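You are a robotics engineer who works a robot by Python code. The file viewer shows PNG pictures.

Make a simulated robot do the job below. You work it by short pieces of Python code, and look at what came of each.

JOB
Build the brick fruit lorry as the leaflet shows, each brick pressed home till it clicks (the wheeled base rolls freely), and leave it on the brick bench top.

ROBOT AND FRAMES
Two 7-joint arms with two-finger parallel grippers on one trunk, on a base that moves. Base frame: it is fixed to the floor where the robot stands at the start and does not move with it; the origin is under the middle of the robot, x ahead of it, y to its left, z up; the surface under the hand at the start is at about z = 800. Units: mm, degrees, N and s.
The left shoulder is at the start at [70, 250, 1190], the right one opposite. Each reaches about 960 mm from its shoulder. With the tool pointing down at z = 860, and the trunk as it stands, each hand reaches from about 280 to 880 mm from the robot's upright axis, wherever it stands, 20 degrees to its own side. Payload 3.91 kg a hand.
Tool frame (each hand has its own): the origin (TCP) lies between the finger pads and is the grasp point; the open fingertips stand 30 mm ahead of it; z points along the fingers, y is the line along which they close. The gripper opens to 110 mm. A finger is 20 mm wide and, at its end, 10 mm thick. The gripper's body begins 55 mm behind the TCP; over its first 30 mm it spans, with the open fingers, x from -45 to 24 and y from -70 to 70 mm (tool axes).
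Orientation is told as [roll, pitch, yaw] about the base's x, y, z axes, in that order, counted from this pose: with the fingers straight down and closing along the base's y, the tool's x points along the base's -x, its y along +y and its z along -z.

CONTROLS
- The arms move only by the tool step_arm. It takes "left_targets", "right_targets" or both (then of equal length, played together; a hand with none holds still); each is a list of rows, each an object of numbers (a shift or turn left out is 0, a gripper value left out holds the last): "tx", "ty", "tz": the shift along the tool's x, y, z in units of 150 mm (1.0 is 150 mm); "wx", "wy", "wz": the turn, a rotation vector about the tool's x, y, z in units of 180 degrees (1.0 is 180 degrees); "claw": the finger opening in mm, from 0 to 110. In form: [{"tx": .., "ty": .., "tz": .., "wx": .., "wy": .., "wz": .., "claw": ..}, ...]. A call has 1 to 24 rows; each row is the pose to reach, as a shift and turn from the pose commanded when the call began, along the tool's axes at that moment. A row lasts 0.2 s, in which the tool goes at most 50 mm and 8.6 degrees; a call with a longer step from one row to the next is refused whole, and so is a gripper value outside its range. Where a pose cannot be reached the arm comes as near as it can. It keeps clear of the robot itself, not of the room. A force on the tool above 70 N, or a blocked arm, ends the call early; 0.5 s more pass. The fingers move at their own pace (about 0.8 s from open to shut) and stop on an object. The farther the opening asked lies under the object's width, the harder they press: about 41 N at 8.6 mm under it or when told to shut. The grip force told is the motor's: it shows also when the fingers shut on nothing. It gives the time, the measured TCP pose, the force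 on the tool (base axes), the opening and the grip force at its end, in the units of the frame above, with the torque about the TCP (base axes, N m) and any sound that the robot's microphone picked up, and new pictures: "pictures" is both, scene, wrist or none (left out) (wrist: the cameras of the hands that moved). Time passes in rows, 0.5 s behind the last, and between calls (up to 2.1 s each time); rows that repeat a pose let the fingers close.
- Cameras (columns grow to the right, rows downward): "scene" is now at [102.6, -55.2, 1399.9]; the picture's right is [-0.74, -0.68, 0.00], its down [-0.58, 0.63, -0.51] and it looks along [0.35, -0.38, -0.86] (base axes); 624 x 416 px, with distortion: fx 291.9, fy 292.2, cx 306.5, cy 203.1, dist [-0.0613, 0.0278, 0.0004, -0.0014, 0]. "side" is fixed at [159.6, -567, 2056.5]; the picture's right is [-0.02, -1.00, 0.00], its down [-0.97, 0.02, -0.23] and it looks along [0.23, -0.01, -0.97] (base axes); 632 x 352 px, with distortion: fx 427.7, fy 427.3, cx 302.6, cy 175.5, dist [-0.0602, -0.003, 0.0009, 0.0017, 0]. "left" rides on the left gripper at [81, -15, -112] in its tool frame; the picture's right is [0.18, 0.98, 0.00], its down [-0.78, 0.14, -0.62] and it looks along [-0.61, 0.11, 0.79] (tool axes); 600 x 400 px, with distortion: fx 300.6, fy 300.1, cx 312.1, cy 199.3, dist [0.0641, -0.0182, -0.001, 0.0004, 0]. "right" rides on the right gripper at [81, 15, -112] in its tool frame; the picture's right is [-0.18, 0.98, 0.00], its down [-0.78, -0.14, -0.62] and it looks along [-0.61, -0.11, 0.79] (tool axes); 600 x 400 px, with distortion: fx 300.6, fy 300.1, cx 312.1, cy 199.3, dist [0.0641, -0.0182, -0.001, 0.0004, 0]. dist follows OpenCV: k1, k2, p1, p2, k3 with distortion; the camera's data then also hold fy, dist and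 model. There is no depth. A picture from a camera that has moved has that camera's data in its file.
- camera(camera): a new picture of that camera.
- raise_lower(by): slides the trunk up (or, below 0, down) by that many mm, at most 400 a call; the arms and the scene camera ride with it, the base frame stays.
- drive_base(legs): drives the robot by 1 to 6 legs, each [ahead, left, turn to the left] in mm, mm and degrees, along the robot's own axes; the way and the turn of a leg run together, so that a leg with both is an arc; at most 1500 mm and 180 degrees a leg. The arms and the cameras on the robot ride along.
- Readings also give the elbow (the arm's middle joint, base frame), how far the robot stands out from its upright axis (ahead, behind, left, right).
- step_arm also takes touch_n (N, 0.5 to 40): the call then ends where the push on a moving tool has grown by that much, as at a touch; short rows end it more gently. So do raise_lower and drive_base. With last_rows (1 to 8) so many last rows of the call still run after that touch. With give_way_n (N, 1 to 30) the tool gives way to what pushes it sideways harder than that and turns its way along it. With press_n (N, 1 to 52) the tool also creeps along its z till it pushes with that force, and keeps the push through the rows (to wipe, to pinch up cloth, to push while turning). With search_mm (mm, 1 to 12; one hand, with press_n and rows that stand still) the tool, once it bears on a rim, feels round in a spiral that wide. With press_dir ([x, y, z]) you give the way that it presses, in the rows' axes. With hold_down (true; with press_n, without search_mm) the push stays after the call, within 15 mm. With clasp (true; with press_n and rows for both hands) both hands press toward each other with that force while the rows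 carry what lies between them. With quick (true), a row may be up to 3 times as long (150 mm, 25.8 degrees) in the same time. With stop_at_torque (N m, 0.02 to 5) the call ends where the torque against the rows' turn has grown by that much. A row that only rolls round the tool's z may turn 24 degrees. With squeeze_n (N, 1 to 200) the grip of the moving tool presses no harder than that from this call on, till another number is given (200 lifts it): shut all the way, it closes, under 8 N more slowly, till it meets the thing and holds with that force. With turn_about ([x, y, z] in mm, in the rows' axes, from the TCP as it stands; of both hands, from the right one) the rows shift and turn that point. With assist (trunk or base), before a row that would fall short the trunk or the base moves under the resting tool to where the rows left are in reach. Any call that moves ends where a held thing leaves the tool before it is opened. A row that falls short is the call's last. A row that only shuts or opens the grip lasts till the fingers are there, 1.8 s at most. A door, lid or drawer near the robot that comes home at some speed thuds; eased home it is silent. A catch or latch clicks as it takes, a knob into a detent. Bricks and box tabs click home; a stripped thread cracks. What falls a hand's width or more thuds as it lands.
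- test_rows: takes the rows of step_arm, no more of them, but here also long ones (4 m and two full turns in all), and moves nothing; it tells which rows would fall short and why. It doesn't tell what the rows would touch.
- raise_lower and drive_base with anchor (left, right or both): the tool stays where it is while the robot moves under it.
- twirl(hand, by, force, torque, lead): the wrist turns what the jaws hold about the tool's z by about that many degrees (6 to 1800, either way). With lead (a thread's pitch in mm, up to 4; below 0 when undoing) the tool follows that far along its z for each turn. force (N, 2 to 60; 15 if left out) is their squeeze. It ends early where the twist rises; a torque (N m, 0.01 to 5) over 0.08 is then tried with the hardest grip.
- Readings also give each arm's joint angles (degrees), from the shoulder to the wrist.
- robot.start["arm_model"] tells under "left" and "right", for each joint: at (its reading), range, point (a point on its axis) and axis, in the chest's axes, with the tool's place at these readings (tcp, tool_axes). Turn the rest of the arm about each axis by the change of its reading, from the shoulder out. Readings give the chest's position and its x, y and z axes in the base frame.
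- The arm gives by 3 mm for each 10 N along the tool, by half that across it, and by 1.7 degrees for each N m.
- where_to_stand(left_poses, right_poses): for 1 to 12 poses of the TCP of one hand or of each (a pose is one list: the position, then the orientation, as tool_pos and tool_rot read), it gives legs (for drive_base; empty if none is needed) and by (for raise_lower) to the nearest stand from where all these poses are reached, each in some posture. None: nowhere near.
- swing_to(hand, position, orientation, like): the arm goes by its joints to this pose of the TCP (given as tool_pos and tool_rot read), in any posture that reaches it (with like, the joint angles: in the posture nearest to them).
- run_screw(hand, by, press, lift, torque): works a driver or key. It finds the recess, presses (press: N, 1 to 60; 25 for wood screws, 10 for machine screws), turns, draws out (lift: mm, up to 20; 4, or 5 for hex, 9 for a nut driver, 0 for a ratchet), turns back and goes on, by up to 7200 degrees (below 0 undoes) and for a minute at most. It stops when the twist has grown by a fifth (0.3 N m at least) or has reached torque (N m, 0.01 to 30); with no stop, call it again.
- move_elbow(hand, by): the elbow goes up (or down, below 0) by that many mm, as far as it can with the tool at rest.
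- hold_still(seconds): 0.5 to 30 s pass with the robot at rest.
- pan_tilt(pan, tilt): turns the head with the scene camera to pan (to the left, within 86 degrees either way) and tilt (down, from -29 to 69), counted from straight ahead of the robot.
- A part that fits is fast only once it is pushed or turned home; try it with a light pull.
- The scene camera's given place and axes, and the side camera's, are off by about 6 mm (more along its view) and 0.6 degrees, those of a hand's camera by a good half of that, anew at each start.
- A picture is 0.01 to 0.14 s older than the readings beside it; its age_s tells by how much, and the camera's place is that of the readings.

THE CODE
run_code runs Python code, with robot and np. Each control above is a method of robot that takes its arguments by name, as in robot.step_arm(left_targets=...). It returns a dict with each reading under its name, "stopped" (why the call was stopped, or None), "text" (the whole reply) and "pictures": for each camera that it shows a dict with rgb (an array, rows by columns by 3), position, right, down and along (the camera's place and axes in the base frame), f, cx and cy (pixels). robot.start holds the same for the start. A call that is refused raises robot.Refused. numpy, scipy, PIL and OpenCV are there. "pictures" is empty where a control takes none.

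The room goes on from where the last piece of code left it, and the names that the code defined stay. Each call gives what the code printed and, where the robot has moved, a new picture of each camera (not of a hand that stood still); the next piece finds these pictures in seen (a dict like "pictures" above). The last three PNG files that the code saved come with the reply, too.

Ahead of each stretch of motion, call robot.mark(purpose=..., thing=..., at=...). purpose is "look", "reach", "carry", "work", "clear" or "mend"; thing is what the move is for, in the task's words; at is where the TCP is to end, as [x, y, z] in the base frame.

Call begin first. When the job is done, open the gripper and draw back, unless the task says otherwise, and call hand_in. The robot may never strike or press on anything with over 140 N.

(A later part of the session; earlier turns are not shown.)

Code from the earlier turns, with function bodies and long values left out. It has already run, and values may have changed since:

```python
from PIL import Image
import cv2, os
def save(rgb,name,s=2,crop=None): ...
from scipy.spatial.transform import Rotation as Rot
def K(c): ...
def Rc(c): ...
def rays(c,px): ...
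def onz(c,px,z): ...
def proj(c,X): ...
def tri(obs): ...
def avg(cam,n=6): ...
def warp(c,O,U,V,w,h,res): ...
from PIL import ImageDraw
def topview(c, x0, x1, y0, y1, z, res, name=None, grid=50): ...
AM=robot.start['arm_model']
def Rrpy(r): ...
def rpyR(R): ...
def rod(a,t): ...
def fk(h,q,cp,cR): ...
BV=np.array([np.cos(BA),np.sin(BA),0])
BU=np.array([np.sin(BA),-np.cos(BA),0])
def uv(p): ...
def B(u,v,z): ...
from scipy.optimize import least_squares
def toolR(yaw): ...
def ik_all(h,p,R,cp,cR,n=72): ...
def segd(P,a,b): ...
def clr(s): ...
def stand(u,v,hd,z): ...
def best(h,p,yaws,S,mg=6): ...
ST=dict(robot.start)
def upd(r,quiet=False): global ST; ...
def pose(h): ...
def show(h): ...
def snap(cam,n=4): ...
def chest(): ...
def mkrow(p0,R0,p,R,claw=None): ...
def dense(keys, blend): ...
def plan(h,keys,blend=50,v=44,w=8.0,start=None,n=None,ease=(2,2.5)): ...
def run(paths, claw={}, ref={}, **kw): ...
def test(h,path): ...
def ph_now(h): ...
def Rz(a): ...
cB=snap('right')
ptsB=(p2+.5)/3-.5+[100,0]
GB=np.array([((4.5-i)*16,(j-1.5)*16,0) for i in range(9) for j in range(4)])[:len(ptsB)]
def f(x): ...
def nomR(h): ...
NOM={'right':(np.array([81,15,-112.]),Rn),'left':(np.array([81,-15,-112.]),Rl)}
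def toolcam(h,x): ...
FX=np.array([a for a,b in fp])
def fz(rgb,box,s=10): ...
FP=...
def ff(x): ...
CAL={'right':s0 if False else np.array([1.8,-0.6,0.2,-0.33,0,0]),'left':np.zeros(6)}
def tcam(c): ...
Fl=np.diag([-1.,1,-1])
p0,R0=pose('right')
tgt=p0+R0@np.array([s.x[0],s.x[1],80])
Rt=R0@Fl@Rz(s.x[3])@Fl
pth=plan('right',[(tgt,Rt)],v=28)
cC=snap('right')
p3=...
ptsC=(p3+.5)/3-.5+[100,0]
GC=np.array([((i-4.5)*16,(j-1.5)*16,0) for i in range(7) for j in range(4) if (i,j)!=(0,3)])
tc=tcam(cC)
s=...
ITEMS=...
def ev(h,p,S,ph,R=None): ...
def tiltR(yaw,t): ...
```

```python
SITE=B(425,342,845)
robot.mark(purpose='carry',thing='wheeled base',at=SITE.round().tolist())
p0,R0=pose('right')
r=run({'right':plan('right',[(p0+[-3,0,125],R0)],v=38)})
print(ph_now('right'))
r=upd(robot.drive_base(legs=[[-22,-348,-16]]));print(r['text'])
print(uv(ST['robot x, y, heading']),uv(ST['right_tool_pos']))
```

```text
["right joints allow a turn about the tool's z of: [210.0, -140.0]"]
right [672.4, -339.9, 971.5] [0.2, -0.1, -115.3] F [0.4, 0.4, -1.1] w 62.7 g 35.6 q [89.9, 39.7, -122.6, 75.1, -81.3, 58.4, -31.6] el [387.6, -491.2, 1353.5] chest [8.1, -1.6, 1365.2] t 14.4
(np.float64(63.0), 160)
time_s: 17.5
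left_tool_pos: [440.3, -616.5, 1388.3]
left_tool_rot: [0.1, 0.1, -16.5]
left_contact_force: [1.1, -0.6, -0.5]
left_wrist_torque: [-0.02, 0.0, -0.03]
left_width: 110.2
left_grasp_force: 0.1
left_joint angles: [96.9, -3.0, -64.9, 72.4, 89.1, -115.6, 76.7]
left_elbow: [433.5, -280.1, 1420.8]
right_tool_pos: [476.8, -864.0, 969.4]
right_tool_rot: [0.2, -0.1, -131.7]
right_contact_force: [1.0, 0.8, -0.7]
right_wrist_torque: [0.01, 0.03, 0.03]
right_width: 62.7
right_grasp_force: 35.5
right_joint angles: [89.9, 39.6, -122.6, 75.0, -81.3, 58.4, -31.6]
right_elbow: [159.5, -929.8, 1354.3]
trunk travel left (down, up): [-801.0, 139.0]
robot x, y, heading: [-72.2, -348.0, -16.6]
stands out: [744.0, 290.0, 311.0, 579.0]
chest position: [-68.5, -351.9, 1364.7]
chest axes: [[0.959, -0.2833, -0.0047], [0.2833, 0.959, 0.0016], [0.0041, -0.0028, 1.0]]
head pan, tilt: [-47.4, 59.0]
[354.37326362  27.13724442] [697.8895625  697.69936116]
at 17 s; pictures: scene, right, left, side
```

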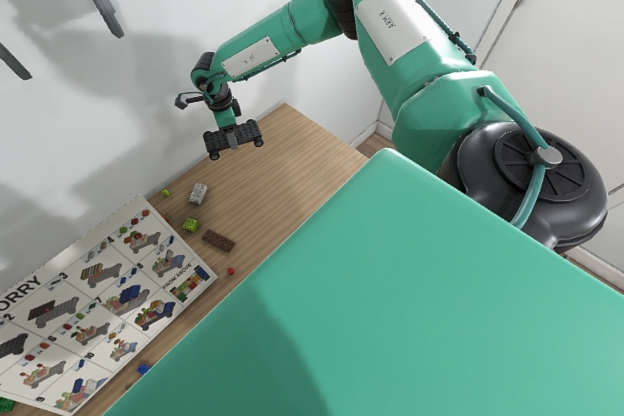

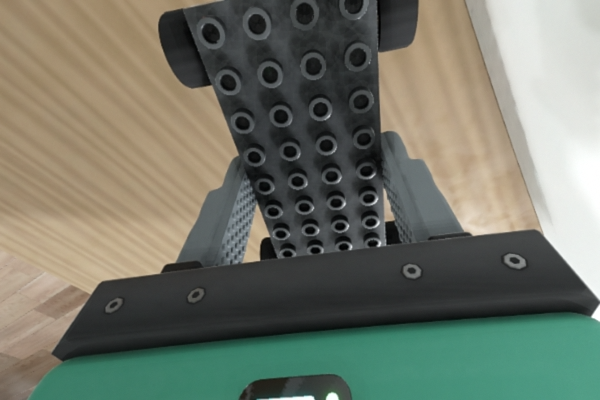

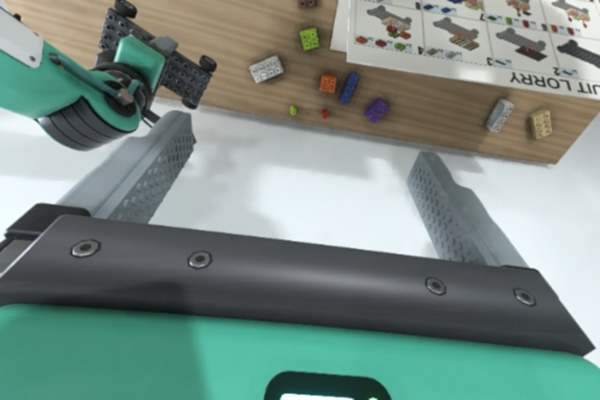

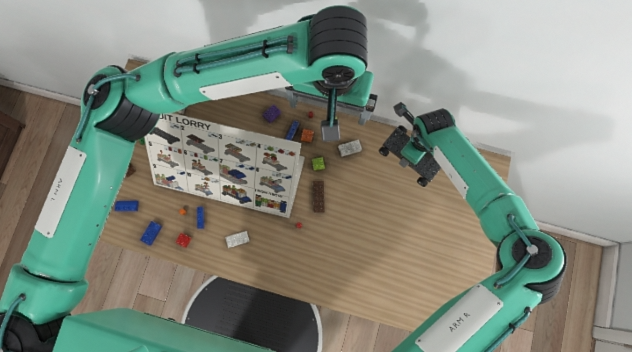

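```python
LY=-106.1
p0,R0=pose('right')
pth=plan('right',[(B(440,360,915),toolR(LY-2)),(B(425,342,853),toolR(LY))],blend=50)
test('right',pth)
r=run({'right':pth})
p0,R0=pose('right')
r=run({'right':[(p0+[0,0,-d],R0) for d in(3,6,8,10,12,14)]},touch_n=4)
print(ph_now('right'))
cD=snap('right')
```

```text
every row is in reach
["right joints allow a turn about the tool's z of: [200.0, -210.0]"]
right [210.4, -505.1, 855.2] [0.1, 0.2, -106.0] F [-0.3, 0.2, -1.0] w 62.7 g 35.7 q [71.1, 19.7, -128.5, 116.8, -131.1, 62.3, 23.7] el [231.6, -821.6, 1228.4] chest [-68.1, -349.2, 1363.9] t 21.1
STOPPED: stopped in row 5 (right hand): the force on the tool changed by as much as was asked; the commanded pose now lies on the row's line, as far along as the tool got
["right joints allow a turn about the tool's z of: [200.0, -210.0]", "stopped in row 5 (right hand): the force on the tool changed by as much as was asked; the commanded pose now lies on the row's line, as far along as the tool got"]
right [209.9, -504.1, 844.3] [0.1, 0.1, -106.1] F [0.0, 0.1, -0.7] w 62.7 g 35.4 q [70.1, 19.5, -128.7, 115.5, -131.6, 61.8, 23.4] el [229.5, -819.9, 1224.9] chest [-68.2, -349.3, 1363.8] t 22.6
(np.float64(78.0), 211)
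at 23 s; pictures: scene, right, side
```

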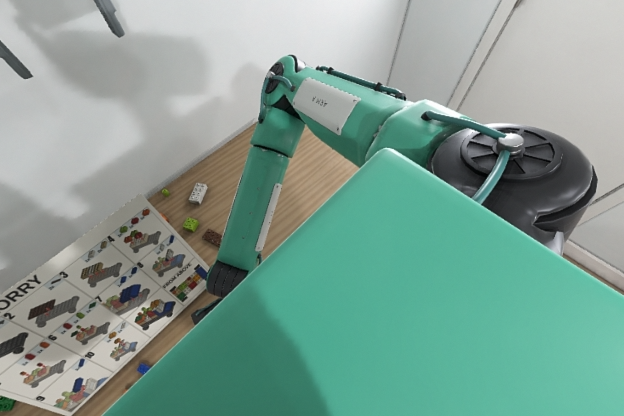

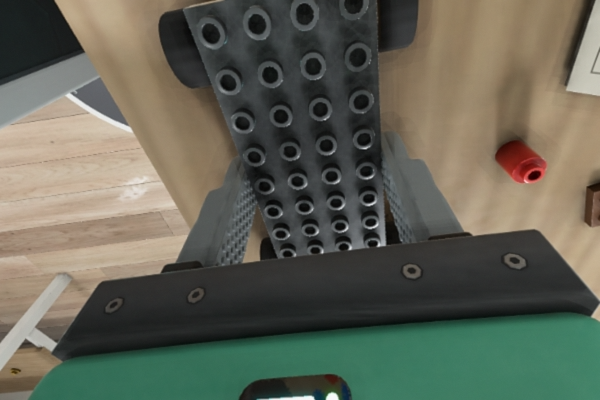

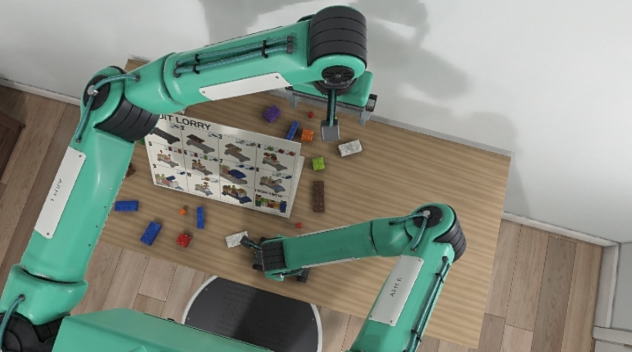

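```python
src=r'''
from scipy.ndimage import gaussian_filter,map_coordinates
from scipy.optimize import minimize
DIM=dict(sh=4.0,ro=4.7,ri=3.0,gap=0.1)
def part(nx,ny,h,at=(0,0,0),kind='box',name=''):
    return dict(nx=nx,ny=ny,h=h,at=np.array(at,float),kind=kind,name=name)
def studs(p):
    S=[((i-(p['nx']-1)/2)*16,(j-(p['ny']-1)/2)*16) for i in range(p['nx']) for j in range(p['ny']) if not(p['kind']=='slope' and i==1)]
    return np.array(S)+p['at'][:2]
def geom(parts,step=1.6):
    P=[];T=[];W=[];BX=[];CY=[];ID=[]
    def line(a,b,w,k):
        a=np.array(a,float);b=np.array(b,float);L=np.linalg.norm(b-a);n=max(2,int(L/step))
        for t in (np.arange(n)+.5)/n: P.append(a+(b-a)*t);T.append((b-a)/L);W.append(w);ID.append(k)
    def circ(c,r,w,k):
        n=max(10,int(2*np.pi*r/step))
        for t in np.arange(n)*2*np.pi/n: P.append(c+r*np.array([np.cos(t),np.sin(t),0]));T.append(np.array([-np.sin(t),np.cos(t),0]));W.append(w);ID.append(k)
    for k,p in enumerate(parts):
        a=p['at'];hx=p['nx']*8-DIM['gap'];hy=p['ny']*8-DIM['gap'];h=p['h']
        if p['kind']=='round':
            circ(a+[0,0,h],7.9,1,k);circ(a+[0,0,0],7.9,1,k);CY.append((a[0],a[1],a[2],a[2]+h,7.9))
        elif p['kind']=='slope':
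            pr=[(-hx,0),(hx,0),(hx,DIM.get('lip',3.4)),(0,h),(-hx,h)]
            for i in range(5):
                x,z=pr[i];x2,z2=pr[(i+1)%5];line(a+[x,-hy,z],a+[x,hy,z],1,k)
                for s in(-1,1): line(a+[x,s*hy,z],a+[x2,s*hy,z2],1,k)
            BX.append((a+[-hx,-hy,0],a+[0,hy,h]))
            for t in np.linspace(0.1,1,10): BX.append((a+[0,-hy,0],a+[hx*t,hy,h-(h-3.4)*t]))
        else:
            C=[(-hx,-hy),(hx,-hy),(hx,hy),(-hx,hy)]
            for i in range(4):
                x,y=C[i];x2,y2=C[(i+1)%4]
                line(a+[x,y,h],a+[x2,y2,h],1,k)
                if p['kind']!='base': line(a+[x,y,0],a+[x2,y2,0],0.6,k);line(a+[x,y,0],a+[x,y,h],1,k)
            BX.append((a+[-hx,-hy,0],a+[hx,hy,h]))
        for x,y in studs(p):
            c=np.array([x,y,a[2]+h+DIM['sh']]);circ(c,DIM['ro'],1,k);circ(c,DIM['ri'],1,k);CY.append((x,y,a[2]+h,c[2],DIM['ro']))
    return dict(P=np.array(P),T=np.array(T),W=np.array(W,float),ID=np.array(ID),BX=BX,CY=np.array(CY),parts=parts)
def hidden(P,cam,BX,CY,eps=0.25):
    D=cam-P;L=np.linalg.norm(D,axis=1);D=D/L[:,None];D[np.abs(D)<1e-9]=1e-9;hid=np.zeros(len(P),bool)
    for lo,hi in BX:
        t1=(np.array(lo)+eps*0.3-P)/D;t2=(np.array(hi)-eps*0.3-P)/D
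        tn=np.minimum(t1,t2).max(1);tf=np.maximum(t1,t2).min(1);hid|=(tf>np.maximum(tn,0)+0.05)&(tn<L)
    for x,y,z0,z1,r in CY:
        o=P[:,:2]-[x,y];A=(D[:,:2]**2).sum(1);Bq=(o*D[:,:2]).sum(1);C=(o**2).sum(1)-(r-eps*0.5)**2;dd=Bq*Bq-A*C;ok=dd>0;sq=np.sqrt(np.maximum(dd,0))
        ta=(z0-P[:,2])/D[:,2];tb=(z1-0.05-P[:,2])/D[:,2]
        tn=np.maximum((-Bq-sq)/A,np.minimum(ta,tb));tf=np.minimum((-Bq+sq)/A,np.maximum(ta,tb));hid|=ok&(tf>np.maximum(tn,0)+0.05)
    return hid
def handboxes(w):
    BX=[(np.array([-46,-75,-100.]),np.array([22,75,-52.]))]
    for s in(-1,1):
        for (x,t,z0,z1) in((11.5,13.5,5,31),(13,20,-56,8)):
            y=sorted([s*(w/2-0.3),s*(w/2+t)]);BX.append((np.array([-x,y[0],z0]),np.array([x,y[1],z1])))
    return BX
def grads(rgb,sig):
    I=np.sqrt(rgb.astype(float)/255+0.004)*255
    return [np.stack([gaussian_filter(I[...,k],sig,order=o) for k in range(3)],-1).astype(np.float32) for o in((0,1),(1,0))]
def visible(tc,g,R,t,w,others=()):
    # all in tool frame; tc = tool-frame camera
    X=g['P']@R.T+t;cam=np.array(tc['position'])
    vis=~hidden(g['P'],R.T@(cam-t),g['BX'],g['CY'])
    if w is not None: vis&=~hidden(X,cam,handboxes(w),[])
    for g2,R2,t2 in others: vis&=~hidden((X-t2)@R2,R2.T@(cam-t2),[(a-0.8,b+0.8) for a,b in g2['BX']],g2['CY']+[0,0,0,.6,.8])
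    p=proj(tc,X);H,Wd=tc['rgb'].shape[:2]
    return vis&(p[:,0]>2)&(p[:,0]<Wd-3)&(p[:,1]>2)&(p[:,1]<H-3)&((X-cam)@Rc(tc)[2]>20)
def escore(tc,G2,P,T,W,R,t,sat=12):
    X=P@R.T+t;p=proj(tc,X);q=proj(tc,X+0.2*T@R.T)-p;l=np.linalg.norm(q,axis=1)+1e-9;n=np.c_[-q[:,1],q[:,0]]/l[:,None]
    gx=np.stack([map_coordinates(G2[0][...,k],[p[:,1],p[:,0]],order=1,mode='nearest') for k in range(3)],-1)
    gy=np.stack([map_coordinates(G2[1][...,k],[p[:,1],p[:,0]],order=1,mode='nearest') for k in range(3)],-1)
    gn=np.linalg.norm(gx*n[:,:1]+gy*n[:,1:],axis=1);gt=np.linalg.norm(-gx*n[:,1:]+gy*n[:,:1],axis=1)
    e=np.maximum(gn-0.5*gt,0);return (W*np.log1p(e/sat*3)).sum()/W.sum()
def up2(tc,s=3):
    d=dict(tc);d['rgb']=cv2.resize(tc['rgb'],None,fx=s,fy=s,interpolation=cv2.INTER_CUBIC)
    d['f']=tc['f']*s;d['fy']=tc['fy']*s;d['cx']=(tc['cx']+.5)*s-.5;d['cy']=(tc['cy']+.5)*s-.5;return d
def efit(tc,g,R0,t0,w,free='xyr',rng=(0,0,0),others=(),use=None,dstep=1.5,sigs=(1.0,0.6)):
    # pose update in the object's own axes: x,y,z shift, a,b,r turns (deg)
    names='xyzabr';idx=[names.index(k) for k in free]
    def ps(v,R,t): return R@Rot.from_rotvec(np.radians(v[3:])).as_matrix(),t+R@v[:3]
    R,t=R0,np.array(t0,float);u=up2(tc)
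    def sel(R,t):
        m=visible(tc,g,R,t,w,others)
        if use is not None: m&=use(g)
        return g['P'][m],g['T'][m],g['W'][m]
    if any(rng):
        G2=[a*3 for a in grads(u['rgb'],3*1.0)];P,T,W=sel(R,t);k=max(1,len(P)//500);P,T,W=P[::k],T[::k],W[::k];res=[]
        for a in np.arange(-rng[2],rng[2]+.01,3):
            for x in np.arange(-rng[0],rng[0]+.01,dstep):
                for y in np.arange(-rng[1],rng[1]+.01,dstep):
                    v=np.array([x,y,0,0,0,a]);res.append((escore(u,G2,P,T,W,*ps(v,R,t)),v))
        res.sort(key=lambda r:-r[0]);R,t=ps(res[0][1],R,t)
    for sig in sigs:
        G2=[a*3 for a in grads(u['rgb'],3*sig)];P,T,W=sel(R,t)
        def f(x):
            v=np.zeros(6);v[idx]=x;return -escore(u,G2,P,T,W,*ps(v,R,t))
        n=len(idx);s=minimize(f,np.zeros(n),method='Nelder-Mead',options=dict(initial_simplex=np.vstack([np.zeros(n),np.eye(n)*0.6]),xatol=0.01,fatol=1e-5,maxfev=1200))
        v=np.zeros(6);v[idx]=s.x;R,t=ps(v,R,t)
    return R,t,-s.fun,len(P)
def overlay(tc,items,w,name=None,s=4,box=None,pad=18,gamma=0.75,both=True,flip=False):
    pts=[]
    for k,(g,R,t) in enumerate(items):
        m=visible(tc,g,R,t,w,[it for j,it in enumerate(items) if j!=k]);pts.append(proj(tc,g['P'][m]@R.T+t))
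    al=np.vstack(pts);H,Wd=tc['rgb'].shape[:2]
    if box is None: box=(int(max(0,al[:,0].min()-pad)),int(max(0,al[:,1].min()-pad)),int(min(Wd,al[:,0].max()+pad)),int(min(H,al[:,1].max()+pad)))
    s=min(s,(700 if both else 1100)/(box[2]-box[0]),800/(box[3]-box[1]))
    rgb=((tc['rgb']/255.)**gamma*255).astype(np.uint8)
    im=Image.fromarray(rgb).crop(box);im=im.resize((int(im.width*s),int(im.height*s)),Image.BICUBIC);raw=im.copy();d=ImageDraw.Draw(im)
    sx=im.width/(box[2]-box[0]);sy=im.height/(box[3]-box[1])
    for p,col in zip(pts,[(0,255,255),(255,0,255),(255,255,0)]):
        for x,y in p: X=(x-box[0]+.5)*sx;Y=(y-box[1]+.5)*sy;d.rectangle([X-1,Y-1,X,Y],fill=col)
    out=Image.fromarray(np.concatenate([np.array(raw),np.array(im)],1)) if both else im
    if name: out.save(name)
    return out
'''
open('lib1.py','w').write(src);exec(src)
tc=tcam(cD)
for sh in[3.4,4.0,4.6]:
  for ro,ri in[(4.8,3.2),(4.6,3.0),(4.7,2.8)]:
    DIM.update(sh=sh,ro=ro,ri=ri);gb=geom([part(10,4,10,(0,0,-10),'base')])
    R,t,scv,n=efit(tc,gb,Fl,[-2.3,0.8,4.5+sh],62.7,'xyzabr')
    print(sh,ro,ri,t.round(2),np.degrees(Rot.from_matrix(Fl@R).as_rotvec()).round(2),round(scv,3),n)
overlay(tc,[(gb,R,t)],62.7,'a.png',both=False)
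save(cD['rgb'],'b.png',8,(470,120,600,240))
```

```text
3.4 4.8 3.2 [-2.59  0.77  7.71] [-0.3  -0.2   0.09] 2.211 939
3.4 4.6 3.0 [-2.58  0.75  7.68] [-0.16 -0.21  0.09] 2.312 917
3.4 4.7 2.8 [-2.56  0.77  7.65] [-0.21 -0.18  0.06] 2.327 890
4.0 4.8 3.2 [-2.55  0.74  8.23] [-0.51 -0.11  0.06] 2.224 937
4.0 4.6 3.0 [-2.54  0.73  8.2 ] [-0.39 -0.13  0.07] 2.327 915
4.0 4.7 2.8 [-2.49  0.74  8.15] [-0.41 -0.06  0.04] 2.344 889
4.6 4.8 3.2 [-2.52  0.73  8.77] [-0.61 -0.01  0.04] 2.22 934
4.6 4.6 3.0 [-2.45  0.74  8.65] [-0.59  0.07  0.01] 2.327 910
4.6 4.7 2.8 [-2.43  0.75  8.64] [-0.63  0.05  0.02] 2.342 887
at 23 s; pictures: a.png, b.png
```

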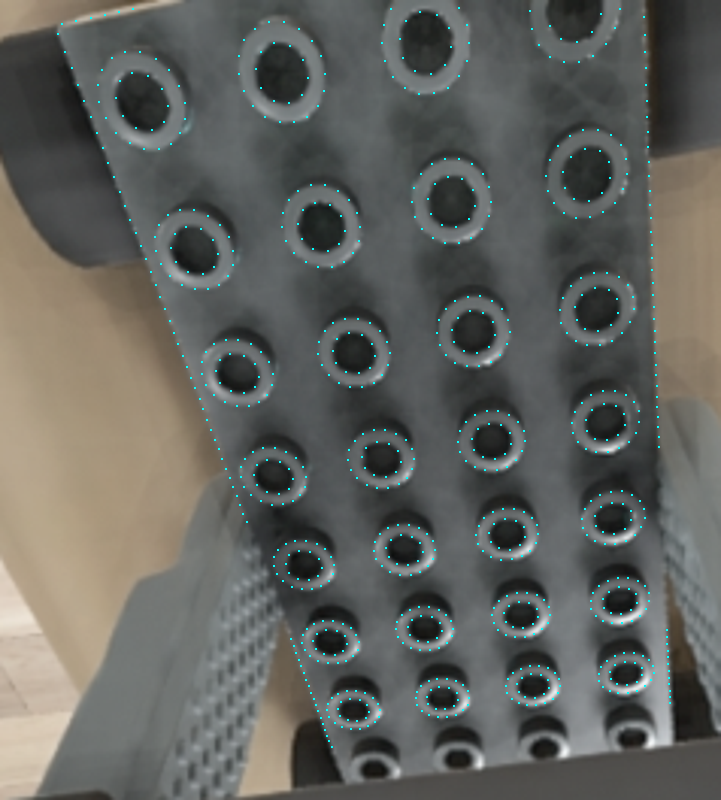

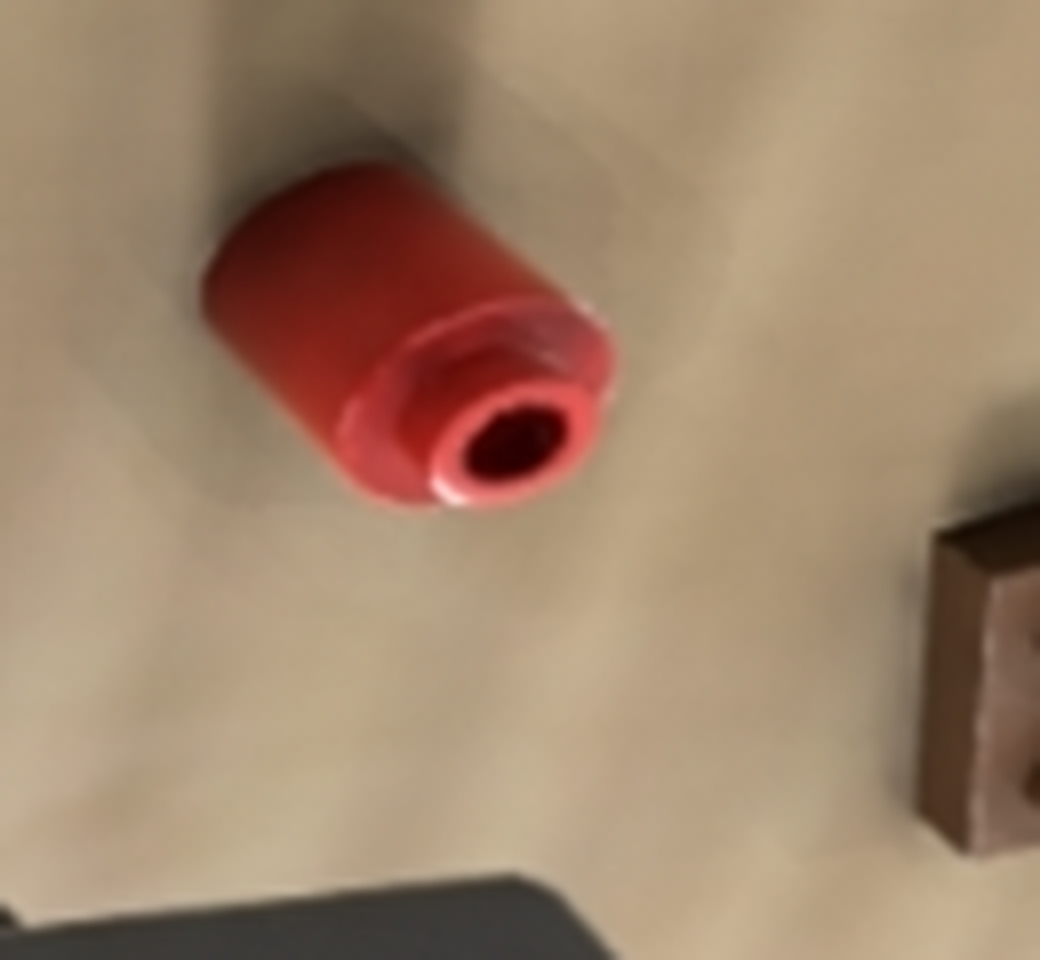

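```python
DIM.update(sh=4.4,ro=4.7,ri=2.85)
CAL['right'][1]=-1.34
def boxd(X,lo,hi): return np.linalg.norm(np.maximum(np.maximum(np.array(lo)-X,X-np.array(hi)),0),axis=1)
def hboxes(h,w):
    sg=1 if h=='right' else -1
    L=[((-45,-70,-85),(24,70,-55)),((-48,-62,-130),(30,62,-85)),((-45,-45,-235),(45,45,-130)),((66,sg*16-22,-150),(114,sg*16+22,-97))]
    for s in(-1,1):
        y=sorted([s*w/2,s*(w/2+11)]);L.append(((-10,y[0],5),(10,y[1],30)))
        y=sorted([s*w/2,s*(w/2+17)]);L.append(((-12,y[0],-55),(12,y[1],5)))
    return L
LP2=np.array([B(u,453+149*t,804+264*t) for u in np.linspace(0,420,85) for t in np.linspace(0,1,61)])
def hclear(h,path,w=110):
    out=[];wl=[]
    for p,R in path:
        X=(LP2-p)@R;out.append(min(boxd(X,lo,hi).min() for lo,hi in hboxes(h,w)))
        C=np.array([[a[0],b[1],c[2]] for bx in hboxes(h,w) for a in bx for b in bx for c in bx])@R.T+p;wl.append(838-(C@BV).max())
    print('leaflet',int(min(out)),'at',int(np.argmin(out)),'/',len(path),'wall',int(min(wl)))
def yawkeys(p0,y0,keys):
    # split legs so that no leg turns over 150 deg
    out=[]
    for p,y in keys:
        n=int(np.ceil(abs(y-y0)/150+1e-9)) or 1
        for k in range(1,n+1): out.append((p0+(np.array(p)-p0)*k/n,toolR(y0+(y-y0)*k/n)))
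        p0,y0=np.array(p,float),y
    return out
p0,R0=pose('right');print(uv(p0))
PB=np.array([389,-619,900.])
pth=plan('right',yawkeys(p0,LY,[(p0+[0,0,62],LY),(B(490,430,925),-215),(PB,-270)]),blend=[22,60])
hclear('right',pth);hclear('right',[(np.array([389,-619,832.]),toolR(-270))]);test('right',pth);print(len(pth))
```

```text
[426.12042588 341.46186119]
leaflet 0 at 20 / 24 wall 218
leaflet 11 at 0 / 1 wall 218
every row is in reach
24
at 23 s; pictures: scene, side
```

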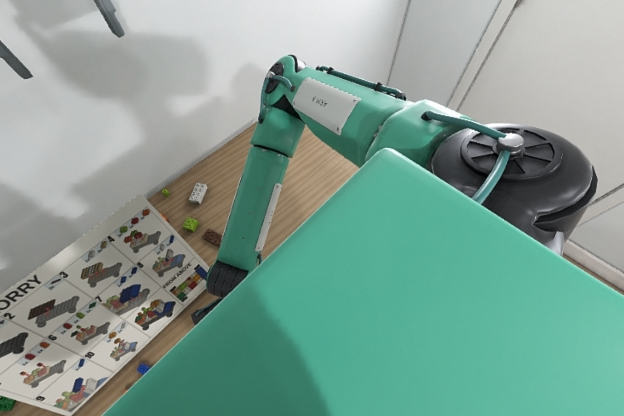

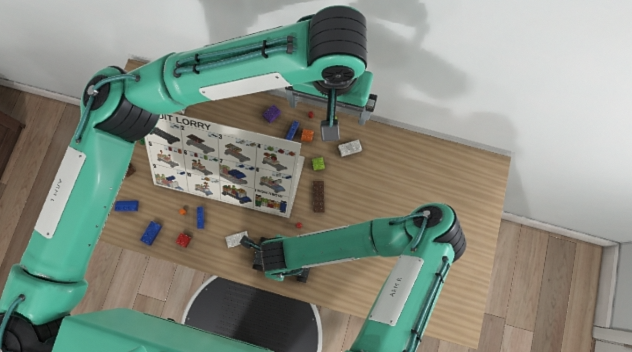

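```python
PB=np.array([389,-619,895.])+22*BU
pth=plan('right',yawkeys(p0,LY,[(p0+[0,0,62],LY),(B(515,430,920),-215),(PB,-270)]),blend=[22,60])
hclear('right',pth)
robot.mark(purpose='clear',thing='wheeled base',at=(p0+[0,0,60]).round().tolist())
r=run({'right':[(p0,R0)]},claw={'right':84})
robot.mark(purpose='reach',thing='brown 2x6 plate',at=[389,-619,832])
r=run({'right':pth},claw={'right':[84]*4+[110]},ref={'right':(p0,R0)})
print(ph_now('right'))
cE=snap('right');save(cE['rgb'],'a.png',2.5,(0,0,600,280))
```

```text
leaflet 15 at 20 / 24 wall 218
["right joints allow a turn about the tool's z of: [200.0, -210.0]"]
right [209.2, -503.5, 845.2] [0.1, 0.2, -106.1] F [0.5, 0.1, 0.4] w 83.7 g 0.1 q [70.1, 19.4, -128.7, 115.5, -131.6, 61.8, 23.4] el [230.5, -819.5, 1222.0] chest [-68.1, -349.2, 1363.9] t 23.2
["right joints allow a turn about the tool's z of: [70.0, -320.0]"]
right [383.1, -640.2, 893.9] [0.1, 0.1, 89.8] F [-0.3, 0.5, -0.4] w 109.8 g 0.0 q [61.1, 35.7, -94.0, 98.1, -117.4, 73.6, 141.1] el [142.7, -898.5, 1200.9] chest [-69.2, -350.9, 1364.2] t 28.5
(np.float64(93.0), 105)
at 28 s; pictures: scene, right, side, a.png
```

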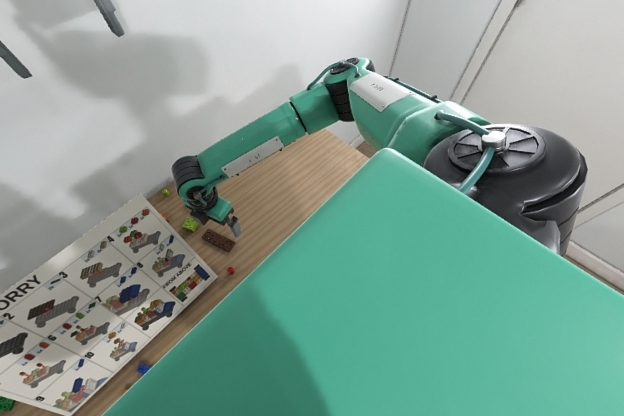

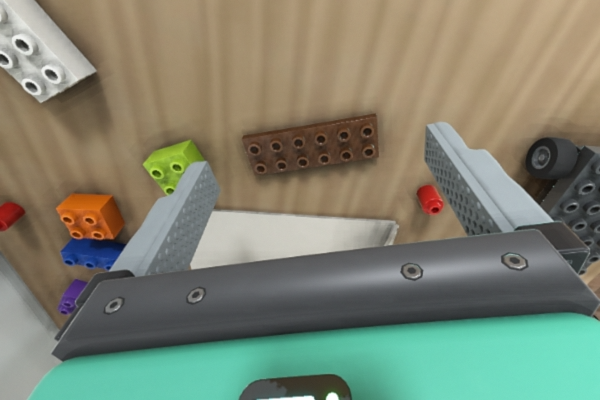

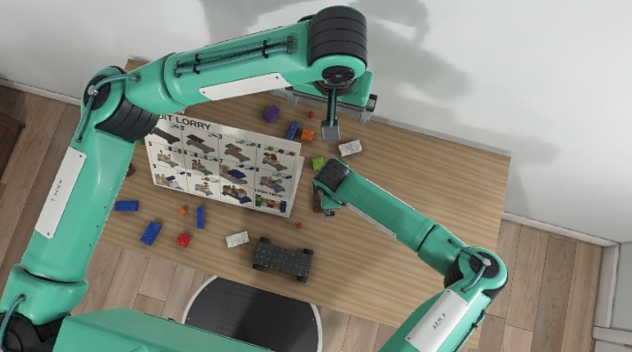

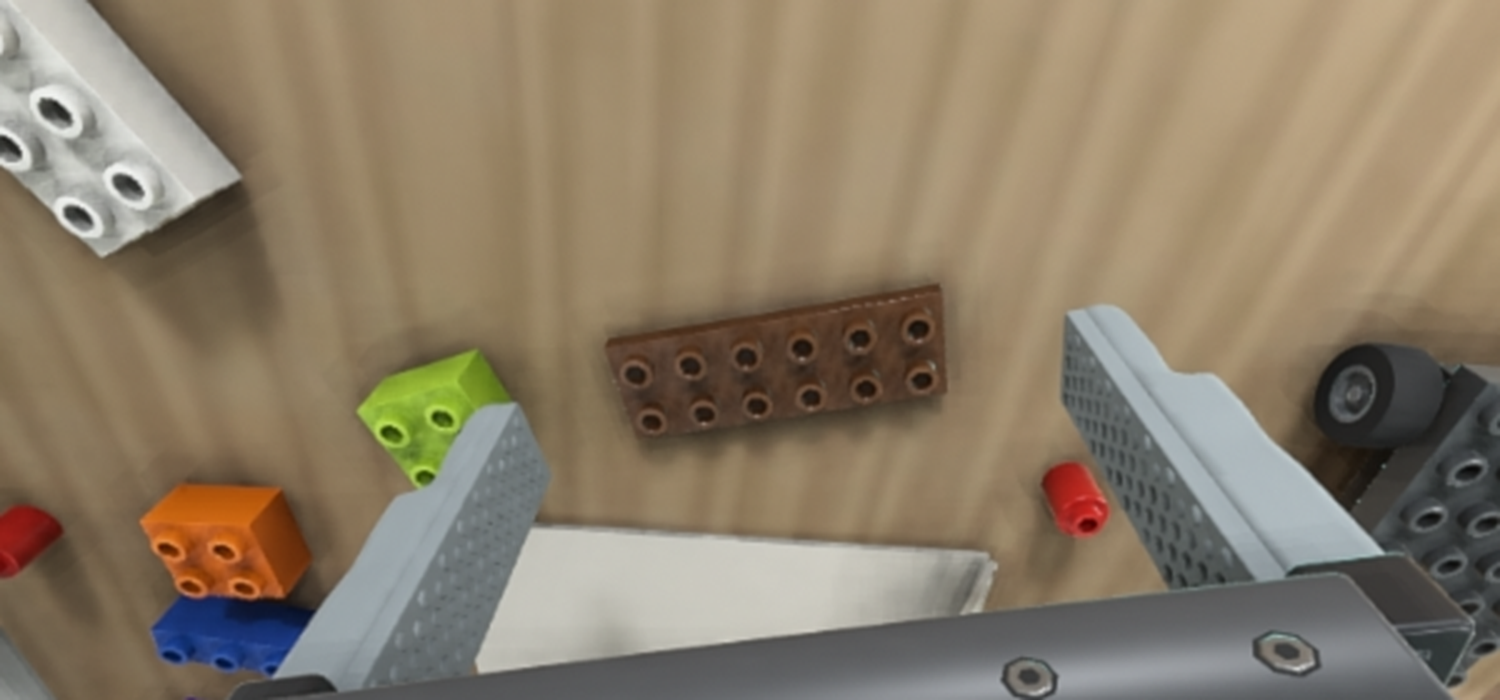

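```python
def bestpose(c):
    # tool pose from the tool reading and the camera's given place, averaged
    t,Rn_=NOM[c['hand']];R2=Rc(c).T@Rn_
    R=Rot.from_matrix([c['tR'],R2]).mean().as_matrix()
    return (c['tp']+np.array(c['position'])-R@t)/2,R
def w2t(c,pos,yaw):
    p,R=bestpose(c);return R.T@Rz(yaw),R.T@(np.array(pos,float)-p)
def t2w(c,Rt,t):
    p,R=bestpose(c);M=R@Rt;return p+R@t,np.degrees(np.arctan2(M[1,0],M[0,0]))
tc=tcam(cE)
for hh in[5.6,6.4,7.2,9.6]:
  for sh in[3.4,4.0,4.6]:
    DIM['sh']=sh;g=geom([part(2,6,hh)])
    if hh==5.6 and sh==3.4: R,t,scv,n=efit(tc,g,*w2t(cE,[389,-619,803],90),110,'xyzr',rng=(9,9,3));Ri,ti=R,t
    R,t,scv,n=efit(tc,g,Ri,ti+[0,0,hh+sh-9],110,'xyzr')
    pw,yw=t2w(cE,R,t);print(hh,sh,t.round(2),pw.round(1),round(yw,2),round(scv,3),n)
DIM['sh']=4.4;g=geom([part(2,6,6.4)]);R,t,scv,n=efit(tc,g,Ri,ti+[0,0,1.8],110,'xyzr')
overlay(tc,[(g,R,t)],110,'a.png',s=7,both=False)
```

```text
5.6 3.4 [-20.58  -6.67  88.62] [ 390.6 -620.3  805.1] 89.79 1.719 569
5.6 4.0 [-20.72  -6.67  89.27] [ 390.6 -620.2  804.5] 89.72 1.775 569
5.6 4.6 [-20.81  -6.68  89.82] [ 390.7 -620.1  803.9] 89.67 1.799 569
6.4 3.4 [-20.67  -6.68  89.53] [ 390.7 -620.2  804.2] 89.78 1.715 571
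6.4 4.0 [-20.8   -6.68  90.18] [ 390.7 -620.1  803.6] 89.73 1.764 571
6.4 4.6 [-20.89  -6.69  90.72] [ 390.7 -620.   803. ] 89.68 1.782 571
7.2 3.4 [-20.72  -6.68  90.39] [ 390.7 -620.2  803.4] 89.79 1.697 571
7.2 4.0 [-20.85  -6.68  91.03] [ 390.7 -620.   802.7] 89.74 1.741 571
7.2 4.6 [-20.91  -6.69  91.54] [ 390.7 -620.   802.2] 89.68 1.754 571
9.6 3.4 [-20.6   -6.68  92.63] [ 390.6 -620.3  801.1] 89.81 1.638 573
9.6 4.0 [-20.68  -6.68  93.21] [ 390.6 -620.2  800.6] 89.73 1.694 573
9.6 4.6 [-20.72  -6.68  93.68] [ 390.6 -620.2  800.1] 89.66 1.723 573
at 28 s; pictures: a.png
```

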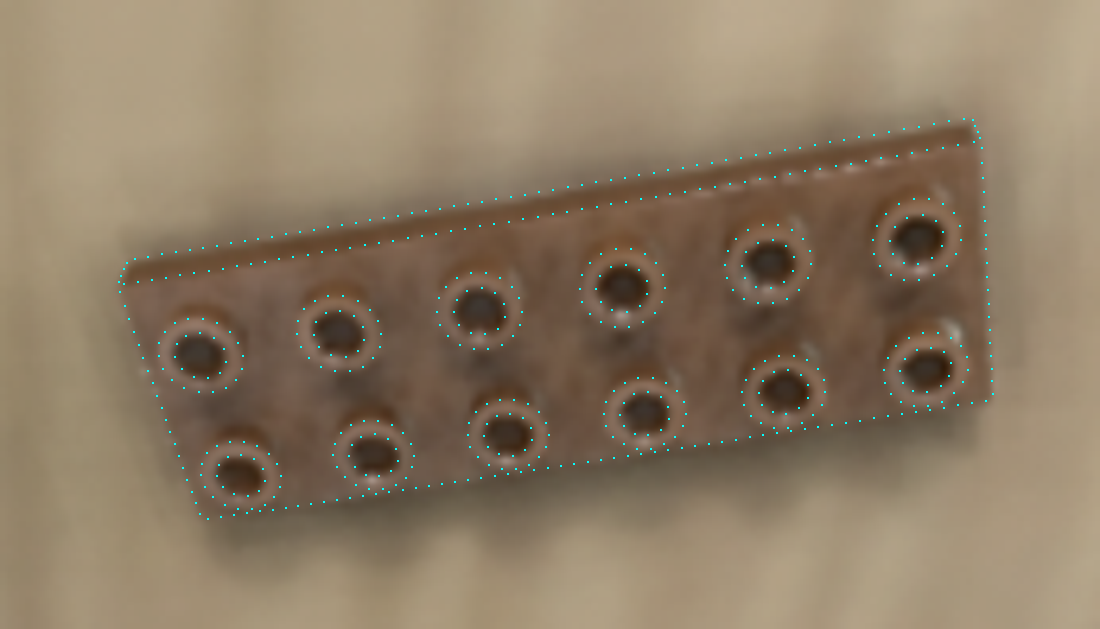

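```python
DIM['sh']=4.5
gP=geom([part(2,6,6.4)]);R,t,scv,n=efit(tc,gP,R,t,110,'xyzr');pw,yw=t2w(cE,R,t);print(t,pw,yw)
OBS=[dict(c=cE,name='brownR',R=R,t=t)]
p0,R0=bestpose(cE)
tg=pw+[0,0,30+7];Rt=toolR(yw)
pth=plan('right',[(np.r_[tg[:2]+0.15*(p0[:2]-tg[:2]),tg[2]+22],Rt),(tg,Rt)],blend=20,v=30,start=(p0,R0));hclear('right',pth)
r=run({'right':pth},ref={'right':(p0,R0)})
cF=snap('right');tc=tcam(cF)
R,t,scv,n=efit(tc,gP,*w2t(cF,pw,yw),110,'xyzr',rng=(3,3,0));print(t,t2w(cF,R,t),np.degrees(Rot.from_matrix(Fl@R).as_rotvec()));OBS.append(dict(c=cF,name='brownR',R=R,t=t))
r=run({'right':[(tg+[0,0,-d],Rt) for d in np.arange(1.5,13,1.5)]},ref={'right':(tg,Rt)},touch_n=3)
cG=snap('right');tc=tcam(cG)
R,t,scv,n=efit(tc,gP,*w2t(cG,pw,yw),110,'xyzr',rng=(3,3,0));print(t,t2w(cG,R,t),np.degrees(Rot.from_matrix(Fl@R).as_rotvec()));OBS.append(dict(c=cG,name='brownR',R=R,t=t))
overlay(tc,[(gP,R,t)],110,'a.png',s=5,both=False,pad=40)
```

```text
[-20.87290605  -6.68458605  90.6249361 ] [ 390.65802597 -620.01614522  803.14072353] 89.68826612609149
leaflet 11 at 3 / 4 wall 216
["right joints allow a turn about the tool's z of: [70.0, -320.0]"]
right [388.5, -619.9, 842.5] [0.1, 0.1, 89.8] F [0.0, 0.4, 0.5] w 109.8 g 0.1 q [57.1, 31.0, -95.0, 91.2, -120.5, 70.1, 140.8] el [149.5, -871.6, 1171.4] chest [-68.9, -350.7, 1364.2] t 29.7
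[-0.41325096 -1.33935933 38.75231   ] (array([ 390.02409639, -620.41482274,  803.40277868]), np.float64(89.77206323824889)) [-0.07225427 -0.11769517 -0.01072276]
["right joints allow a turn about the tool's z of: [70.0, -320.0]"]
right [389.4, -618.4, 830.8] [0.1, 0.1, 89.8] F [-1.0, -0.5, 2.8] w 109.3 g 0.1 q [56.2, 30.1, -95.2, 89.6, -121.1, 69.2, 140.5] el [153.3, -866.1, 1164.9] chest [-69.0, -350.7, 1364.3] t 31.5
[ 2.00021327 -0.95389209 26.6578788 ] (array([ 390.59137816, -620.28792725,  803.92683936]), np.float64(89.77896969090143)) [-0.09131876 -0.07739745 -0.04287855]
at 32 s; pictures: scene, right, side, a.png
```

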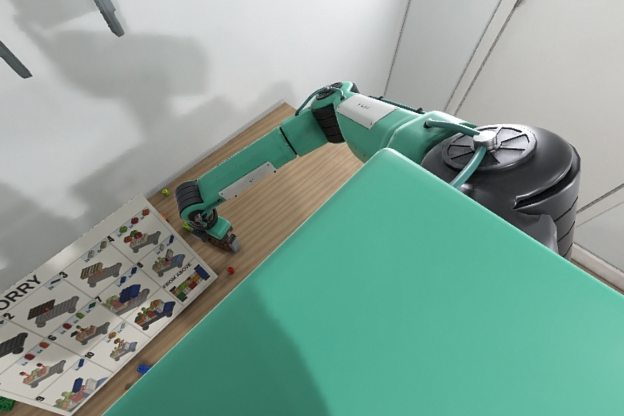

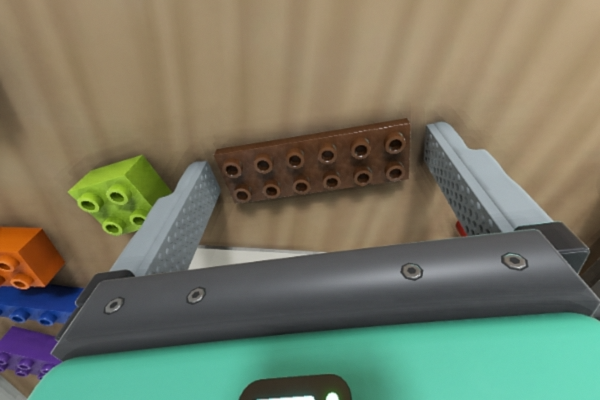

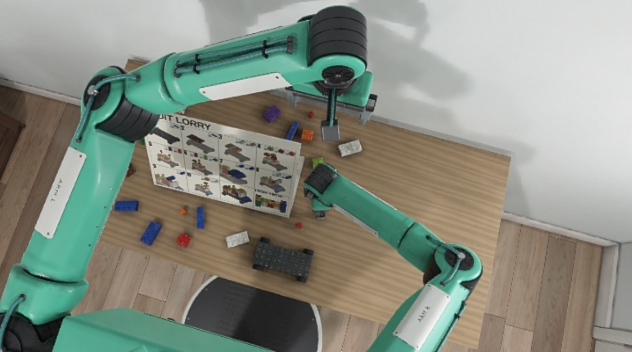

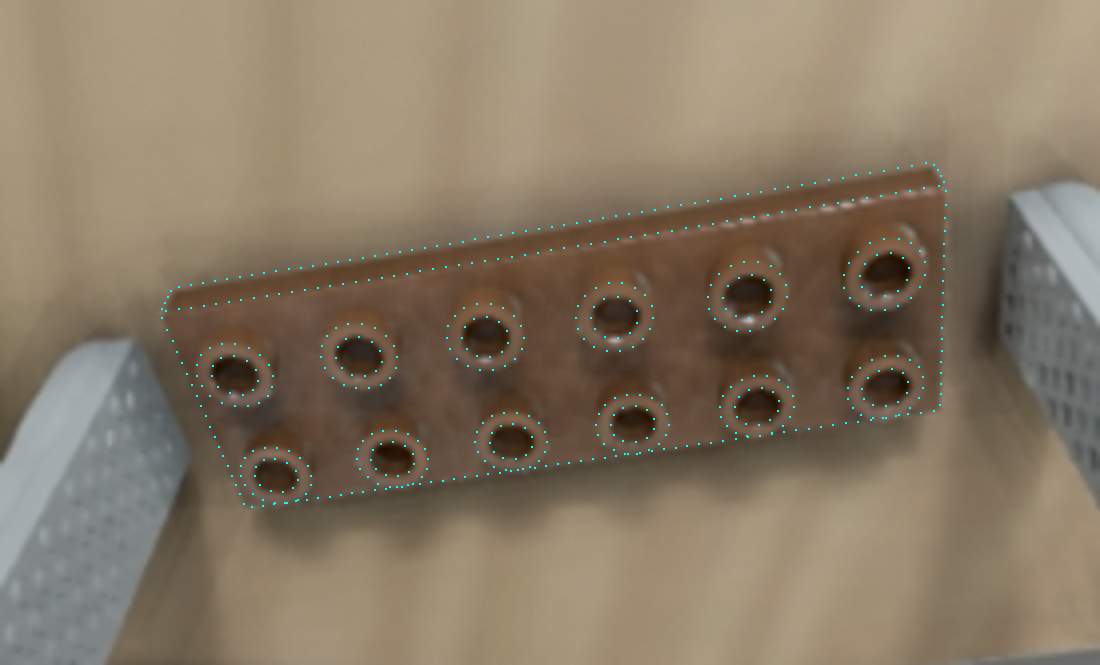

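```python
def ff(x):
    X=FX.copy();X[:,1]+=np.sign(X[:,1])*x[6];X[:,0]*=1+x[7]/10;X[:,2]+=x[8]
    return np.r_[(proj(toolcam('right',x[:6]),X)-FP).ravel()/0.4,x[:2]/4,(x[2]-3.55)/0.2,(x[3:6]-[-0.3,0,0])/0.1,x[6]/3,x[7]/2,x[8]/1.]
s=least_squares(ff,np.zeros(9));print(s.x.round(2),(s.fun[:16]*0.4).round(1))
CAL['right']=np.array([s.x[0],-1.34,3.55,-0.33,0,0])
tc=tcam(cG);R,t,scv,n=efit(tc,gP,R,t+[s.x[0]-1.8,0,3.35],110,'xyzr');print(t)
def rel(h,d,turn=0,n=2,claw=None,**kw):
    # shift d (mm, tool axes), turn (deg about tool z) in n rows
    rows=[dict(tx=d[0]*k/n/150,ty=d[1]*k/n/150,tz=d[2]*k/n/150,wz=turn*k/n/180) for k in range(1,n+1)]
    if claw is not None:
        for a in rows: a['claw']=claw
    return rowsrun(h,rows,**kw)
def rowsrun(h,rows,**kw):
    r=upd(robot.step_arm(**{h+'_targets':[{k:float(v) for k,v in a.items()} for a in rows]},**kw))
    extra=[l for l in r['text'].split('\n') if not any(l.startswith(k) for k in('left_','right_','time_s','trunk travel','robot x','stands out','chest ','head pan','at ','stopped','right joints','left joints'))]
    if extra: print(extra)
    print(h,ST[h+'_tool_pos'],ST[h+'_tool_rot'],'F',ST[h+'_contact_force'],'T',ST[h+'_wrist_torque'],'w',ST[h+'_width'],'g',ST[h+'_grasp_force'],'t',ST['time_s'])
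    return r
r=rel('right',[t[0],t[1],-4.3],n=1,claw=104)
cH=snap('right');tc=tcam(cH)
R,t,scv,n=efit(tc,gP,Fl,[0,0,33.5],104,'xyzr',rng=(3,3,0));print(t,t2w(cH,R,t),np.degrees(Rot.from_matrix(Fl@R).as_rotvec()));OBS.append(dict(c=cH,name='brownR',R=R,t=t))
```

```text
[ 0.47 -0.85  3.52 -0.33  0.01 -0.01  1.83  0.01  0.8 ] [-0.5 -0.4  0.4  0.2  0.7 -0.  -0.1  0.1 -0.3  0.6 -0.3  0.1  0.1  0.1
 -0.1 -0.6]
[ 0.66606026 -0.95390333 30.01328655]
right [390.9, -619.1, 833.8] [0.0, 0.0, 89.8] F [-0.8, 0.3, -0.2] T [-0.01, 0.01, 0.0] w 103.7 g 0.1 t 32.2
[-1.74742252  0.19862332 32.84688243] (array([ 390.6367653 , -618.43434167,  800.6492485 ]), np.float64(89.85361796888537)) [ 0.          0.         -0.00650509]
at 32 s; pictures: scene, right, side
```

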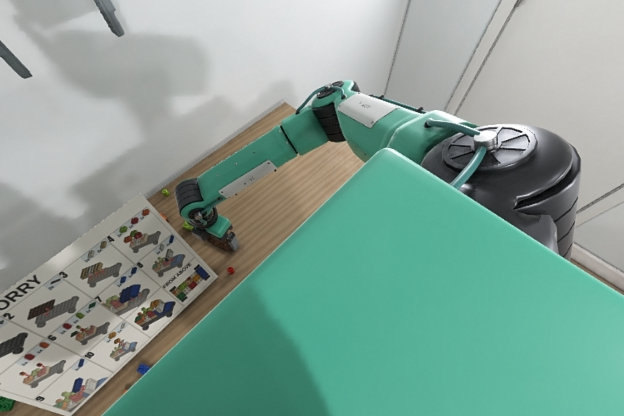

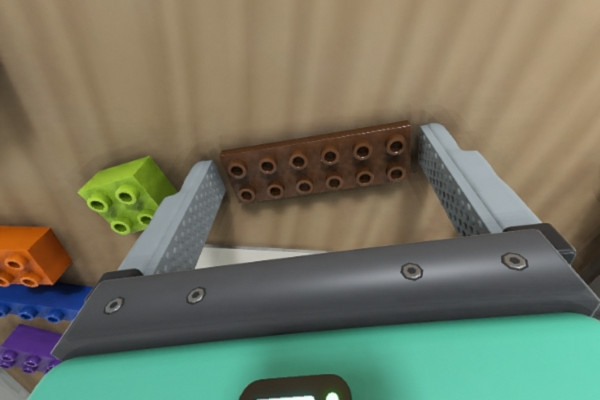

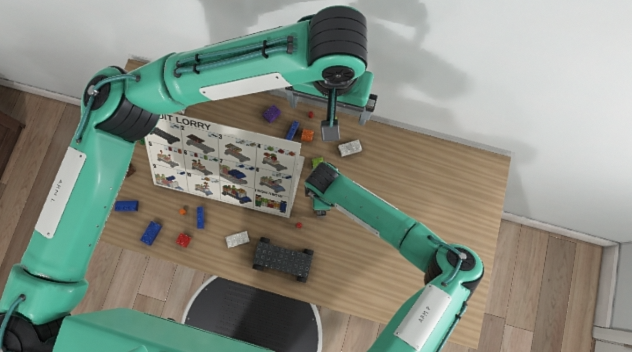

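```python
src2=r'''
LOR=[part(10,4,12,(0,0,-12),'base','base')]
LP_=dict(p=np.array([208.8,-507.7,832.6]),yaw=-106.1)
HELD={}
def L2W(x): return LP_['p']+Rz(LP_['yaw'])@np.array(x,float)
def cell(i0,j0,ni,nj,z): return np.array([(i0+ni/2-5)*16,(j0+nj/2-2)*16,z],float)
def rv(R): return np.degrees(Rot.from_matrix(R).as_rotvec())
def tool_for(h,loc,lyaw,up):
    H=HELD[h];R=Rz(LP_['yaw']+lyaw)@H['R0'].T;return L2W(loc)+[0,0,up]-R@H['t'],R
def align(h,loc,lyaw,rng=(4.5,4.5,0),hfree='xyzr',lfree='xyzr',name='a.png',s=5,hrng=(0,0,0),box=None):
    c=snap(h);tc=tcam(c);H=HELD[h];w=c['w'];gl=geom(LOR)
    Rl,tl=w2t(c,LP_['p'],LP_['yaw'])
    if hfree:
        Rh,th,s1,n1=efit(tc,H['g'],H['R'],H['t'],w,hfree,rng=hrng)
        print('held',th.round(2),'moved',(th-H['t']).round(2),rv(Rh@H['R0'].T).round(2),round(s1,2),n1);H['R'],H['t']=Rh,th
    Rh,th=H['R'],H['t']
    Rl,tl,s2,n2=efit(tc,gl,Rl,tl,w,lfree,rng=rng,others=[(H['g'],Rh,th)])
    pw,yw=t2w(c,Rl,tl);print('lorry',pw.round(1),round(yw,2),'shift(l)',(Rz(-yw)@(pw-LP_['p'])).round(1),round(s2,2),n2)
    LP_['p'][:2]=pw[:2];LP_['yaw']=yw;OBS.append(dict(c=c,name='lorry',R=Rl,t=tl))
    e=Rl.T@(th-tl)-loc;M=Rz(-lyaw)@Rl.T@Rh;ey=np.degrees(np.arctan2(M[1,0],M[0,0]))
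    print('brick off target (lorry axes)',e.round(2),'yaw',round(ey,2))
    if name: overlay(tc,[(H['g'],Rh,th),(gl,Rl,tl)],w,name,s=s,both=False,box=box)
    return dict(e=e,ey=ey,Rl=Rl,tl=tl,c=c,h=h)
def corr_rows(A,up,fr=(1.,),lat=(1.,)):
    # rows that bring the brick to `up` mm above its seat
    H=HELD[A['h']];rows=[]
    for f,l in zip(fr,lat):
        Q=Rot.from_rotvec(A['Rl'][:,2]*np.radians(-A['ey']*l)).as_matrix()
        d=A['Rl']@np.array([-A['e'][0]*l,-A['e'][1]*l,(up-A['e'][2])*f])+H['t']-Q@H['t']
        rows.append(mkrow(np.zeros(3),np.eye(3),d,Q))
    return rows
'''
open('lib2.py','w').write(src2);exec(src2)
r=rel('right',[0,0,0],n=1,claw=86)
HELD['right']=dict(g=gP,R=Fl.copy(),R0=Fl.copy(),t=t.copy())
loc=cell(0,0,6,2,0);ly=-90
pt,Rt=tool_for('right',loc,ly,15);print(pt,rpyR(Rt),uv(pt))
robot.mark(purpose='carry',thing='brown 2x6 plate',at=(pt-[0,0,15]).round().tolist())
p0,R0=pose('right')
pth=plan('right',[(p0+[0,0,70]+14*BU,R0),(B(485,410,910),toolR(-232)),(pt+[0,0,25],Rt),(pt,Rt)],blend=[35,50,20]);hclear('right',pth,96)
```

```text
right [392.3, -620.1, 834.7] [0.1, 0.0, 89.8] F [0.3, 0.0, 0.5] T [-0.03, 0.02, -0.01] w 94.8 g 37.3 t 32.8
[ 204.03557072 -472.81178534  880.44688243] [  0.    0.  163.9] [397.68565364 327.15075939]
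leaflet 3 at 3 / 14 wall 215
at 33 s; pictures: scene, right, side
```

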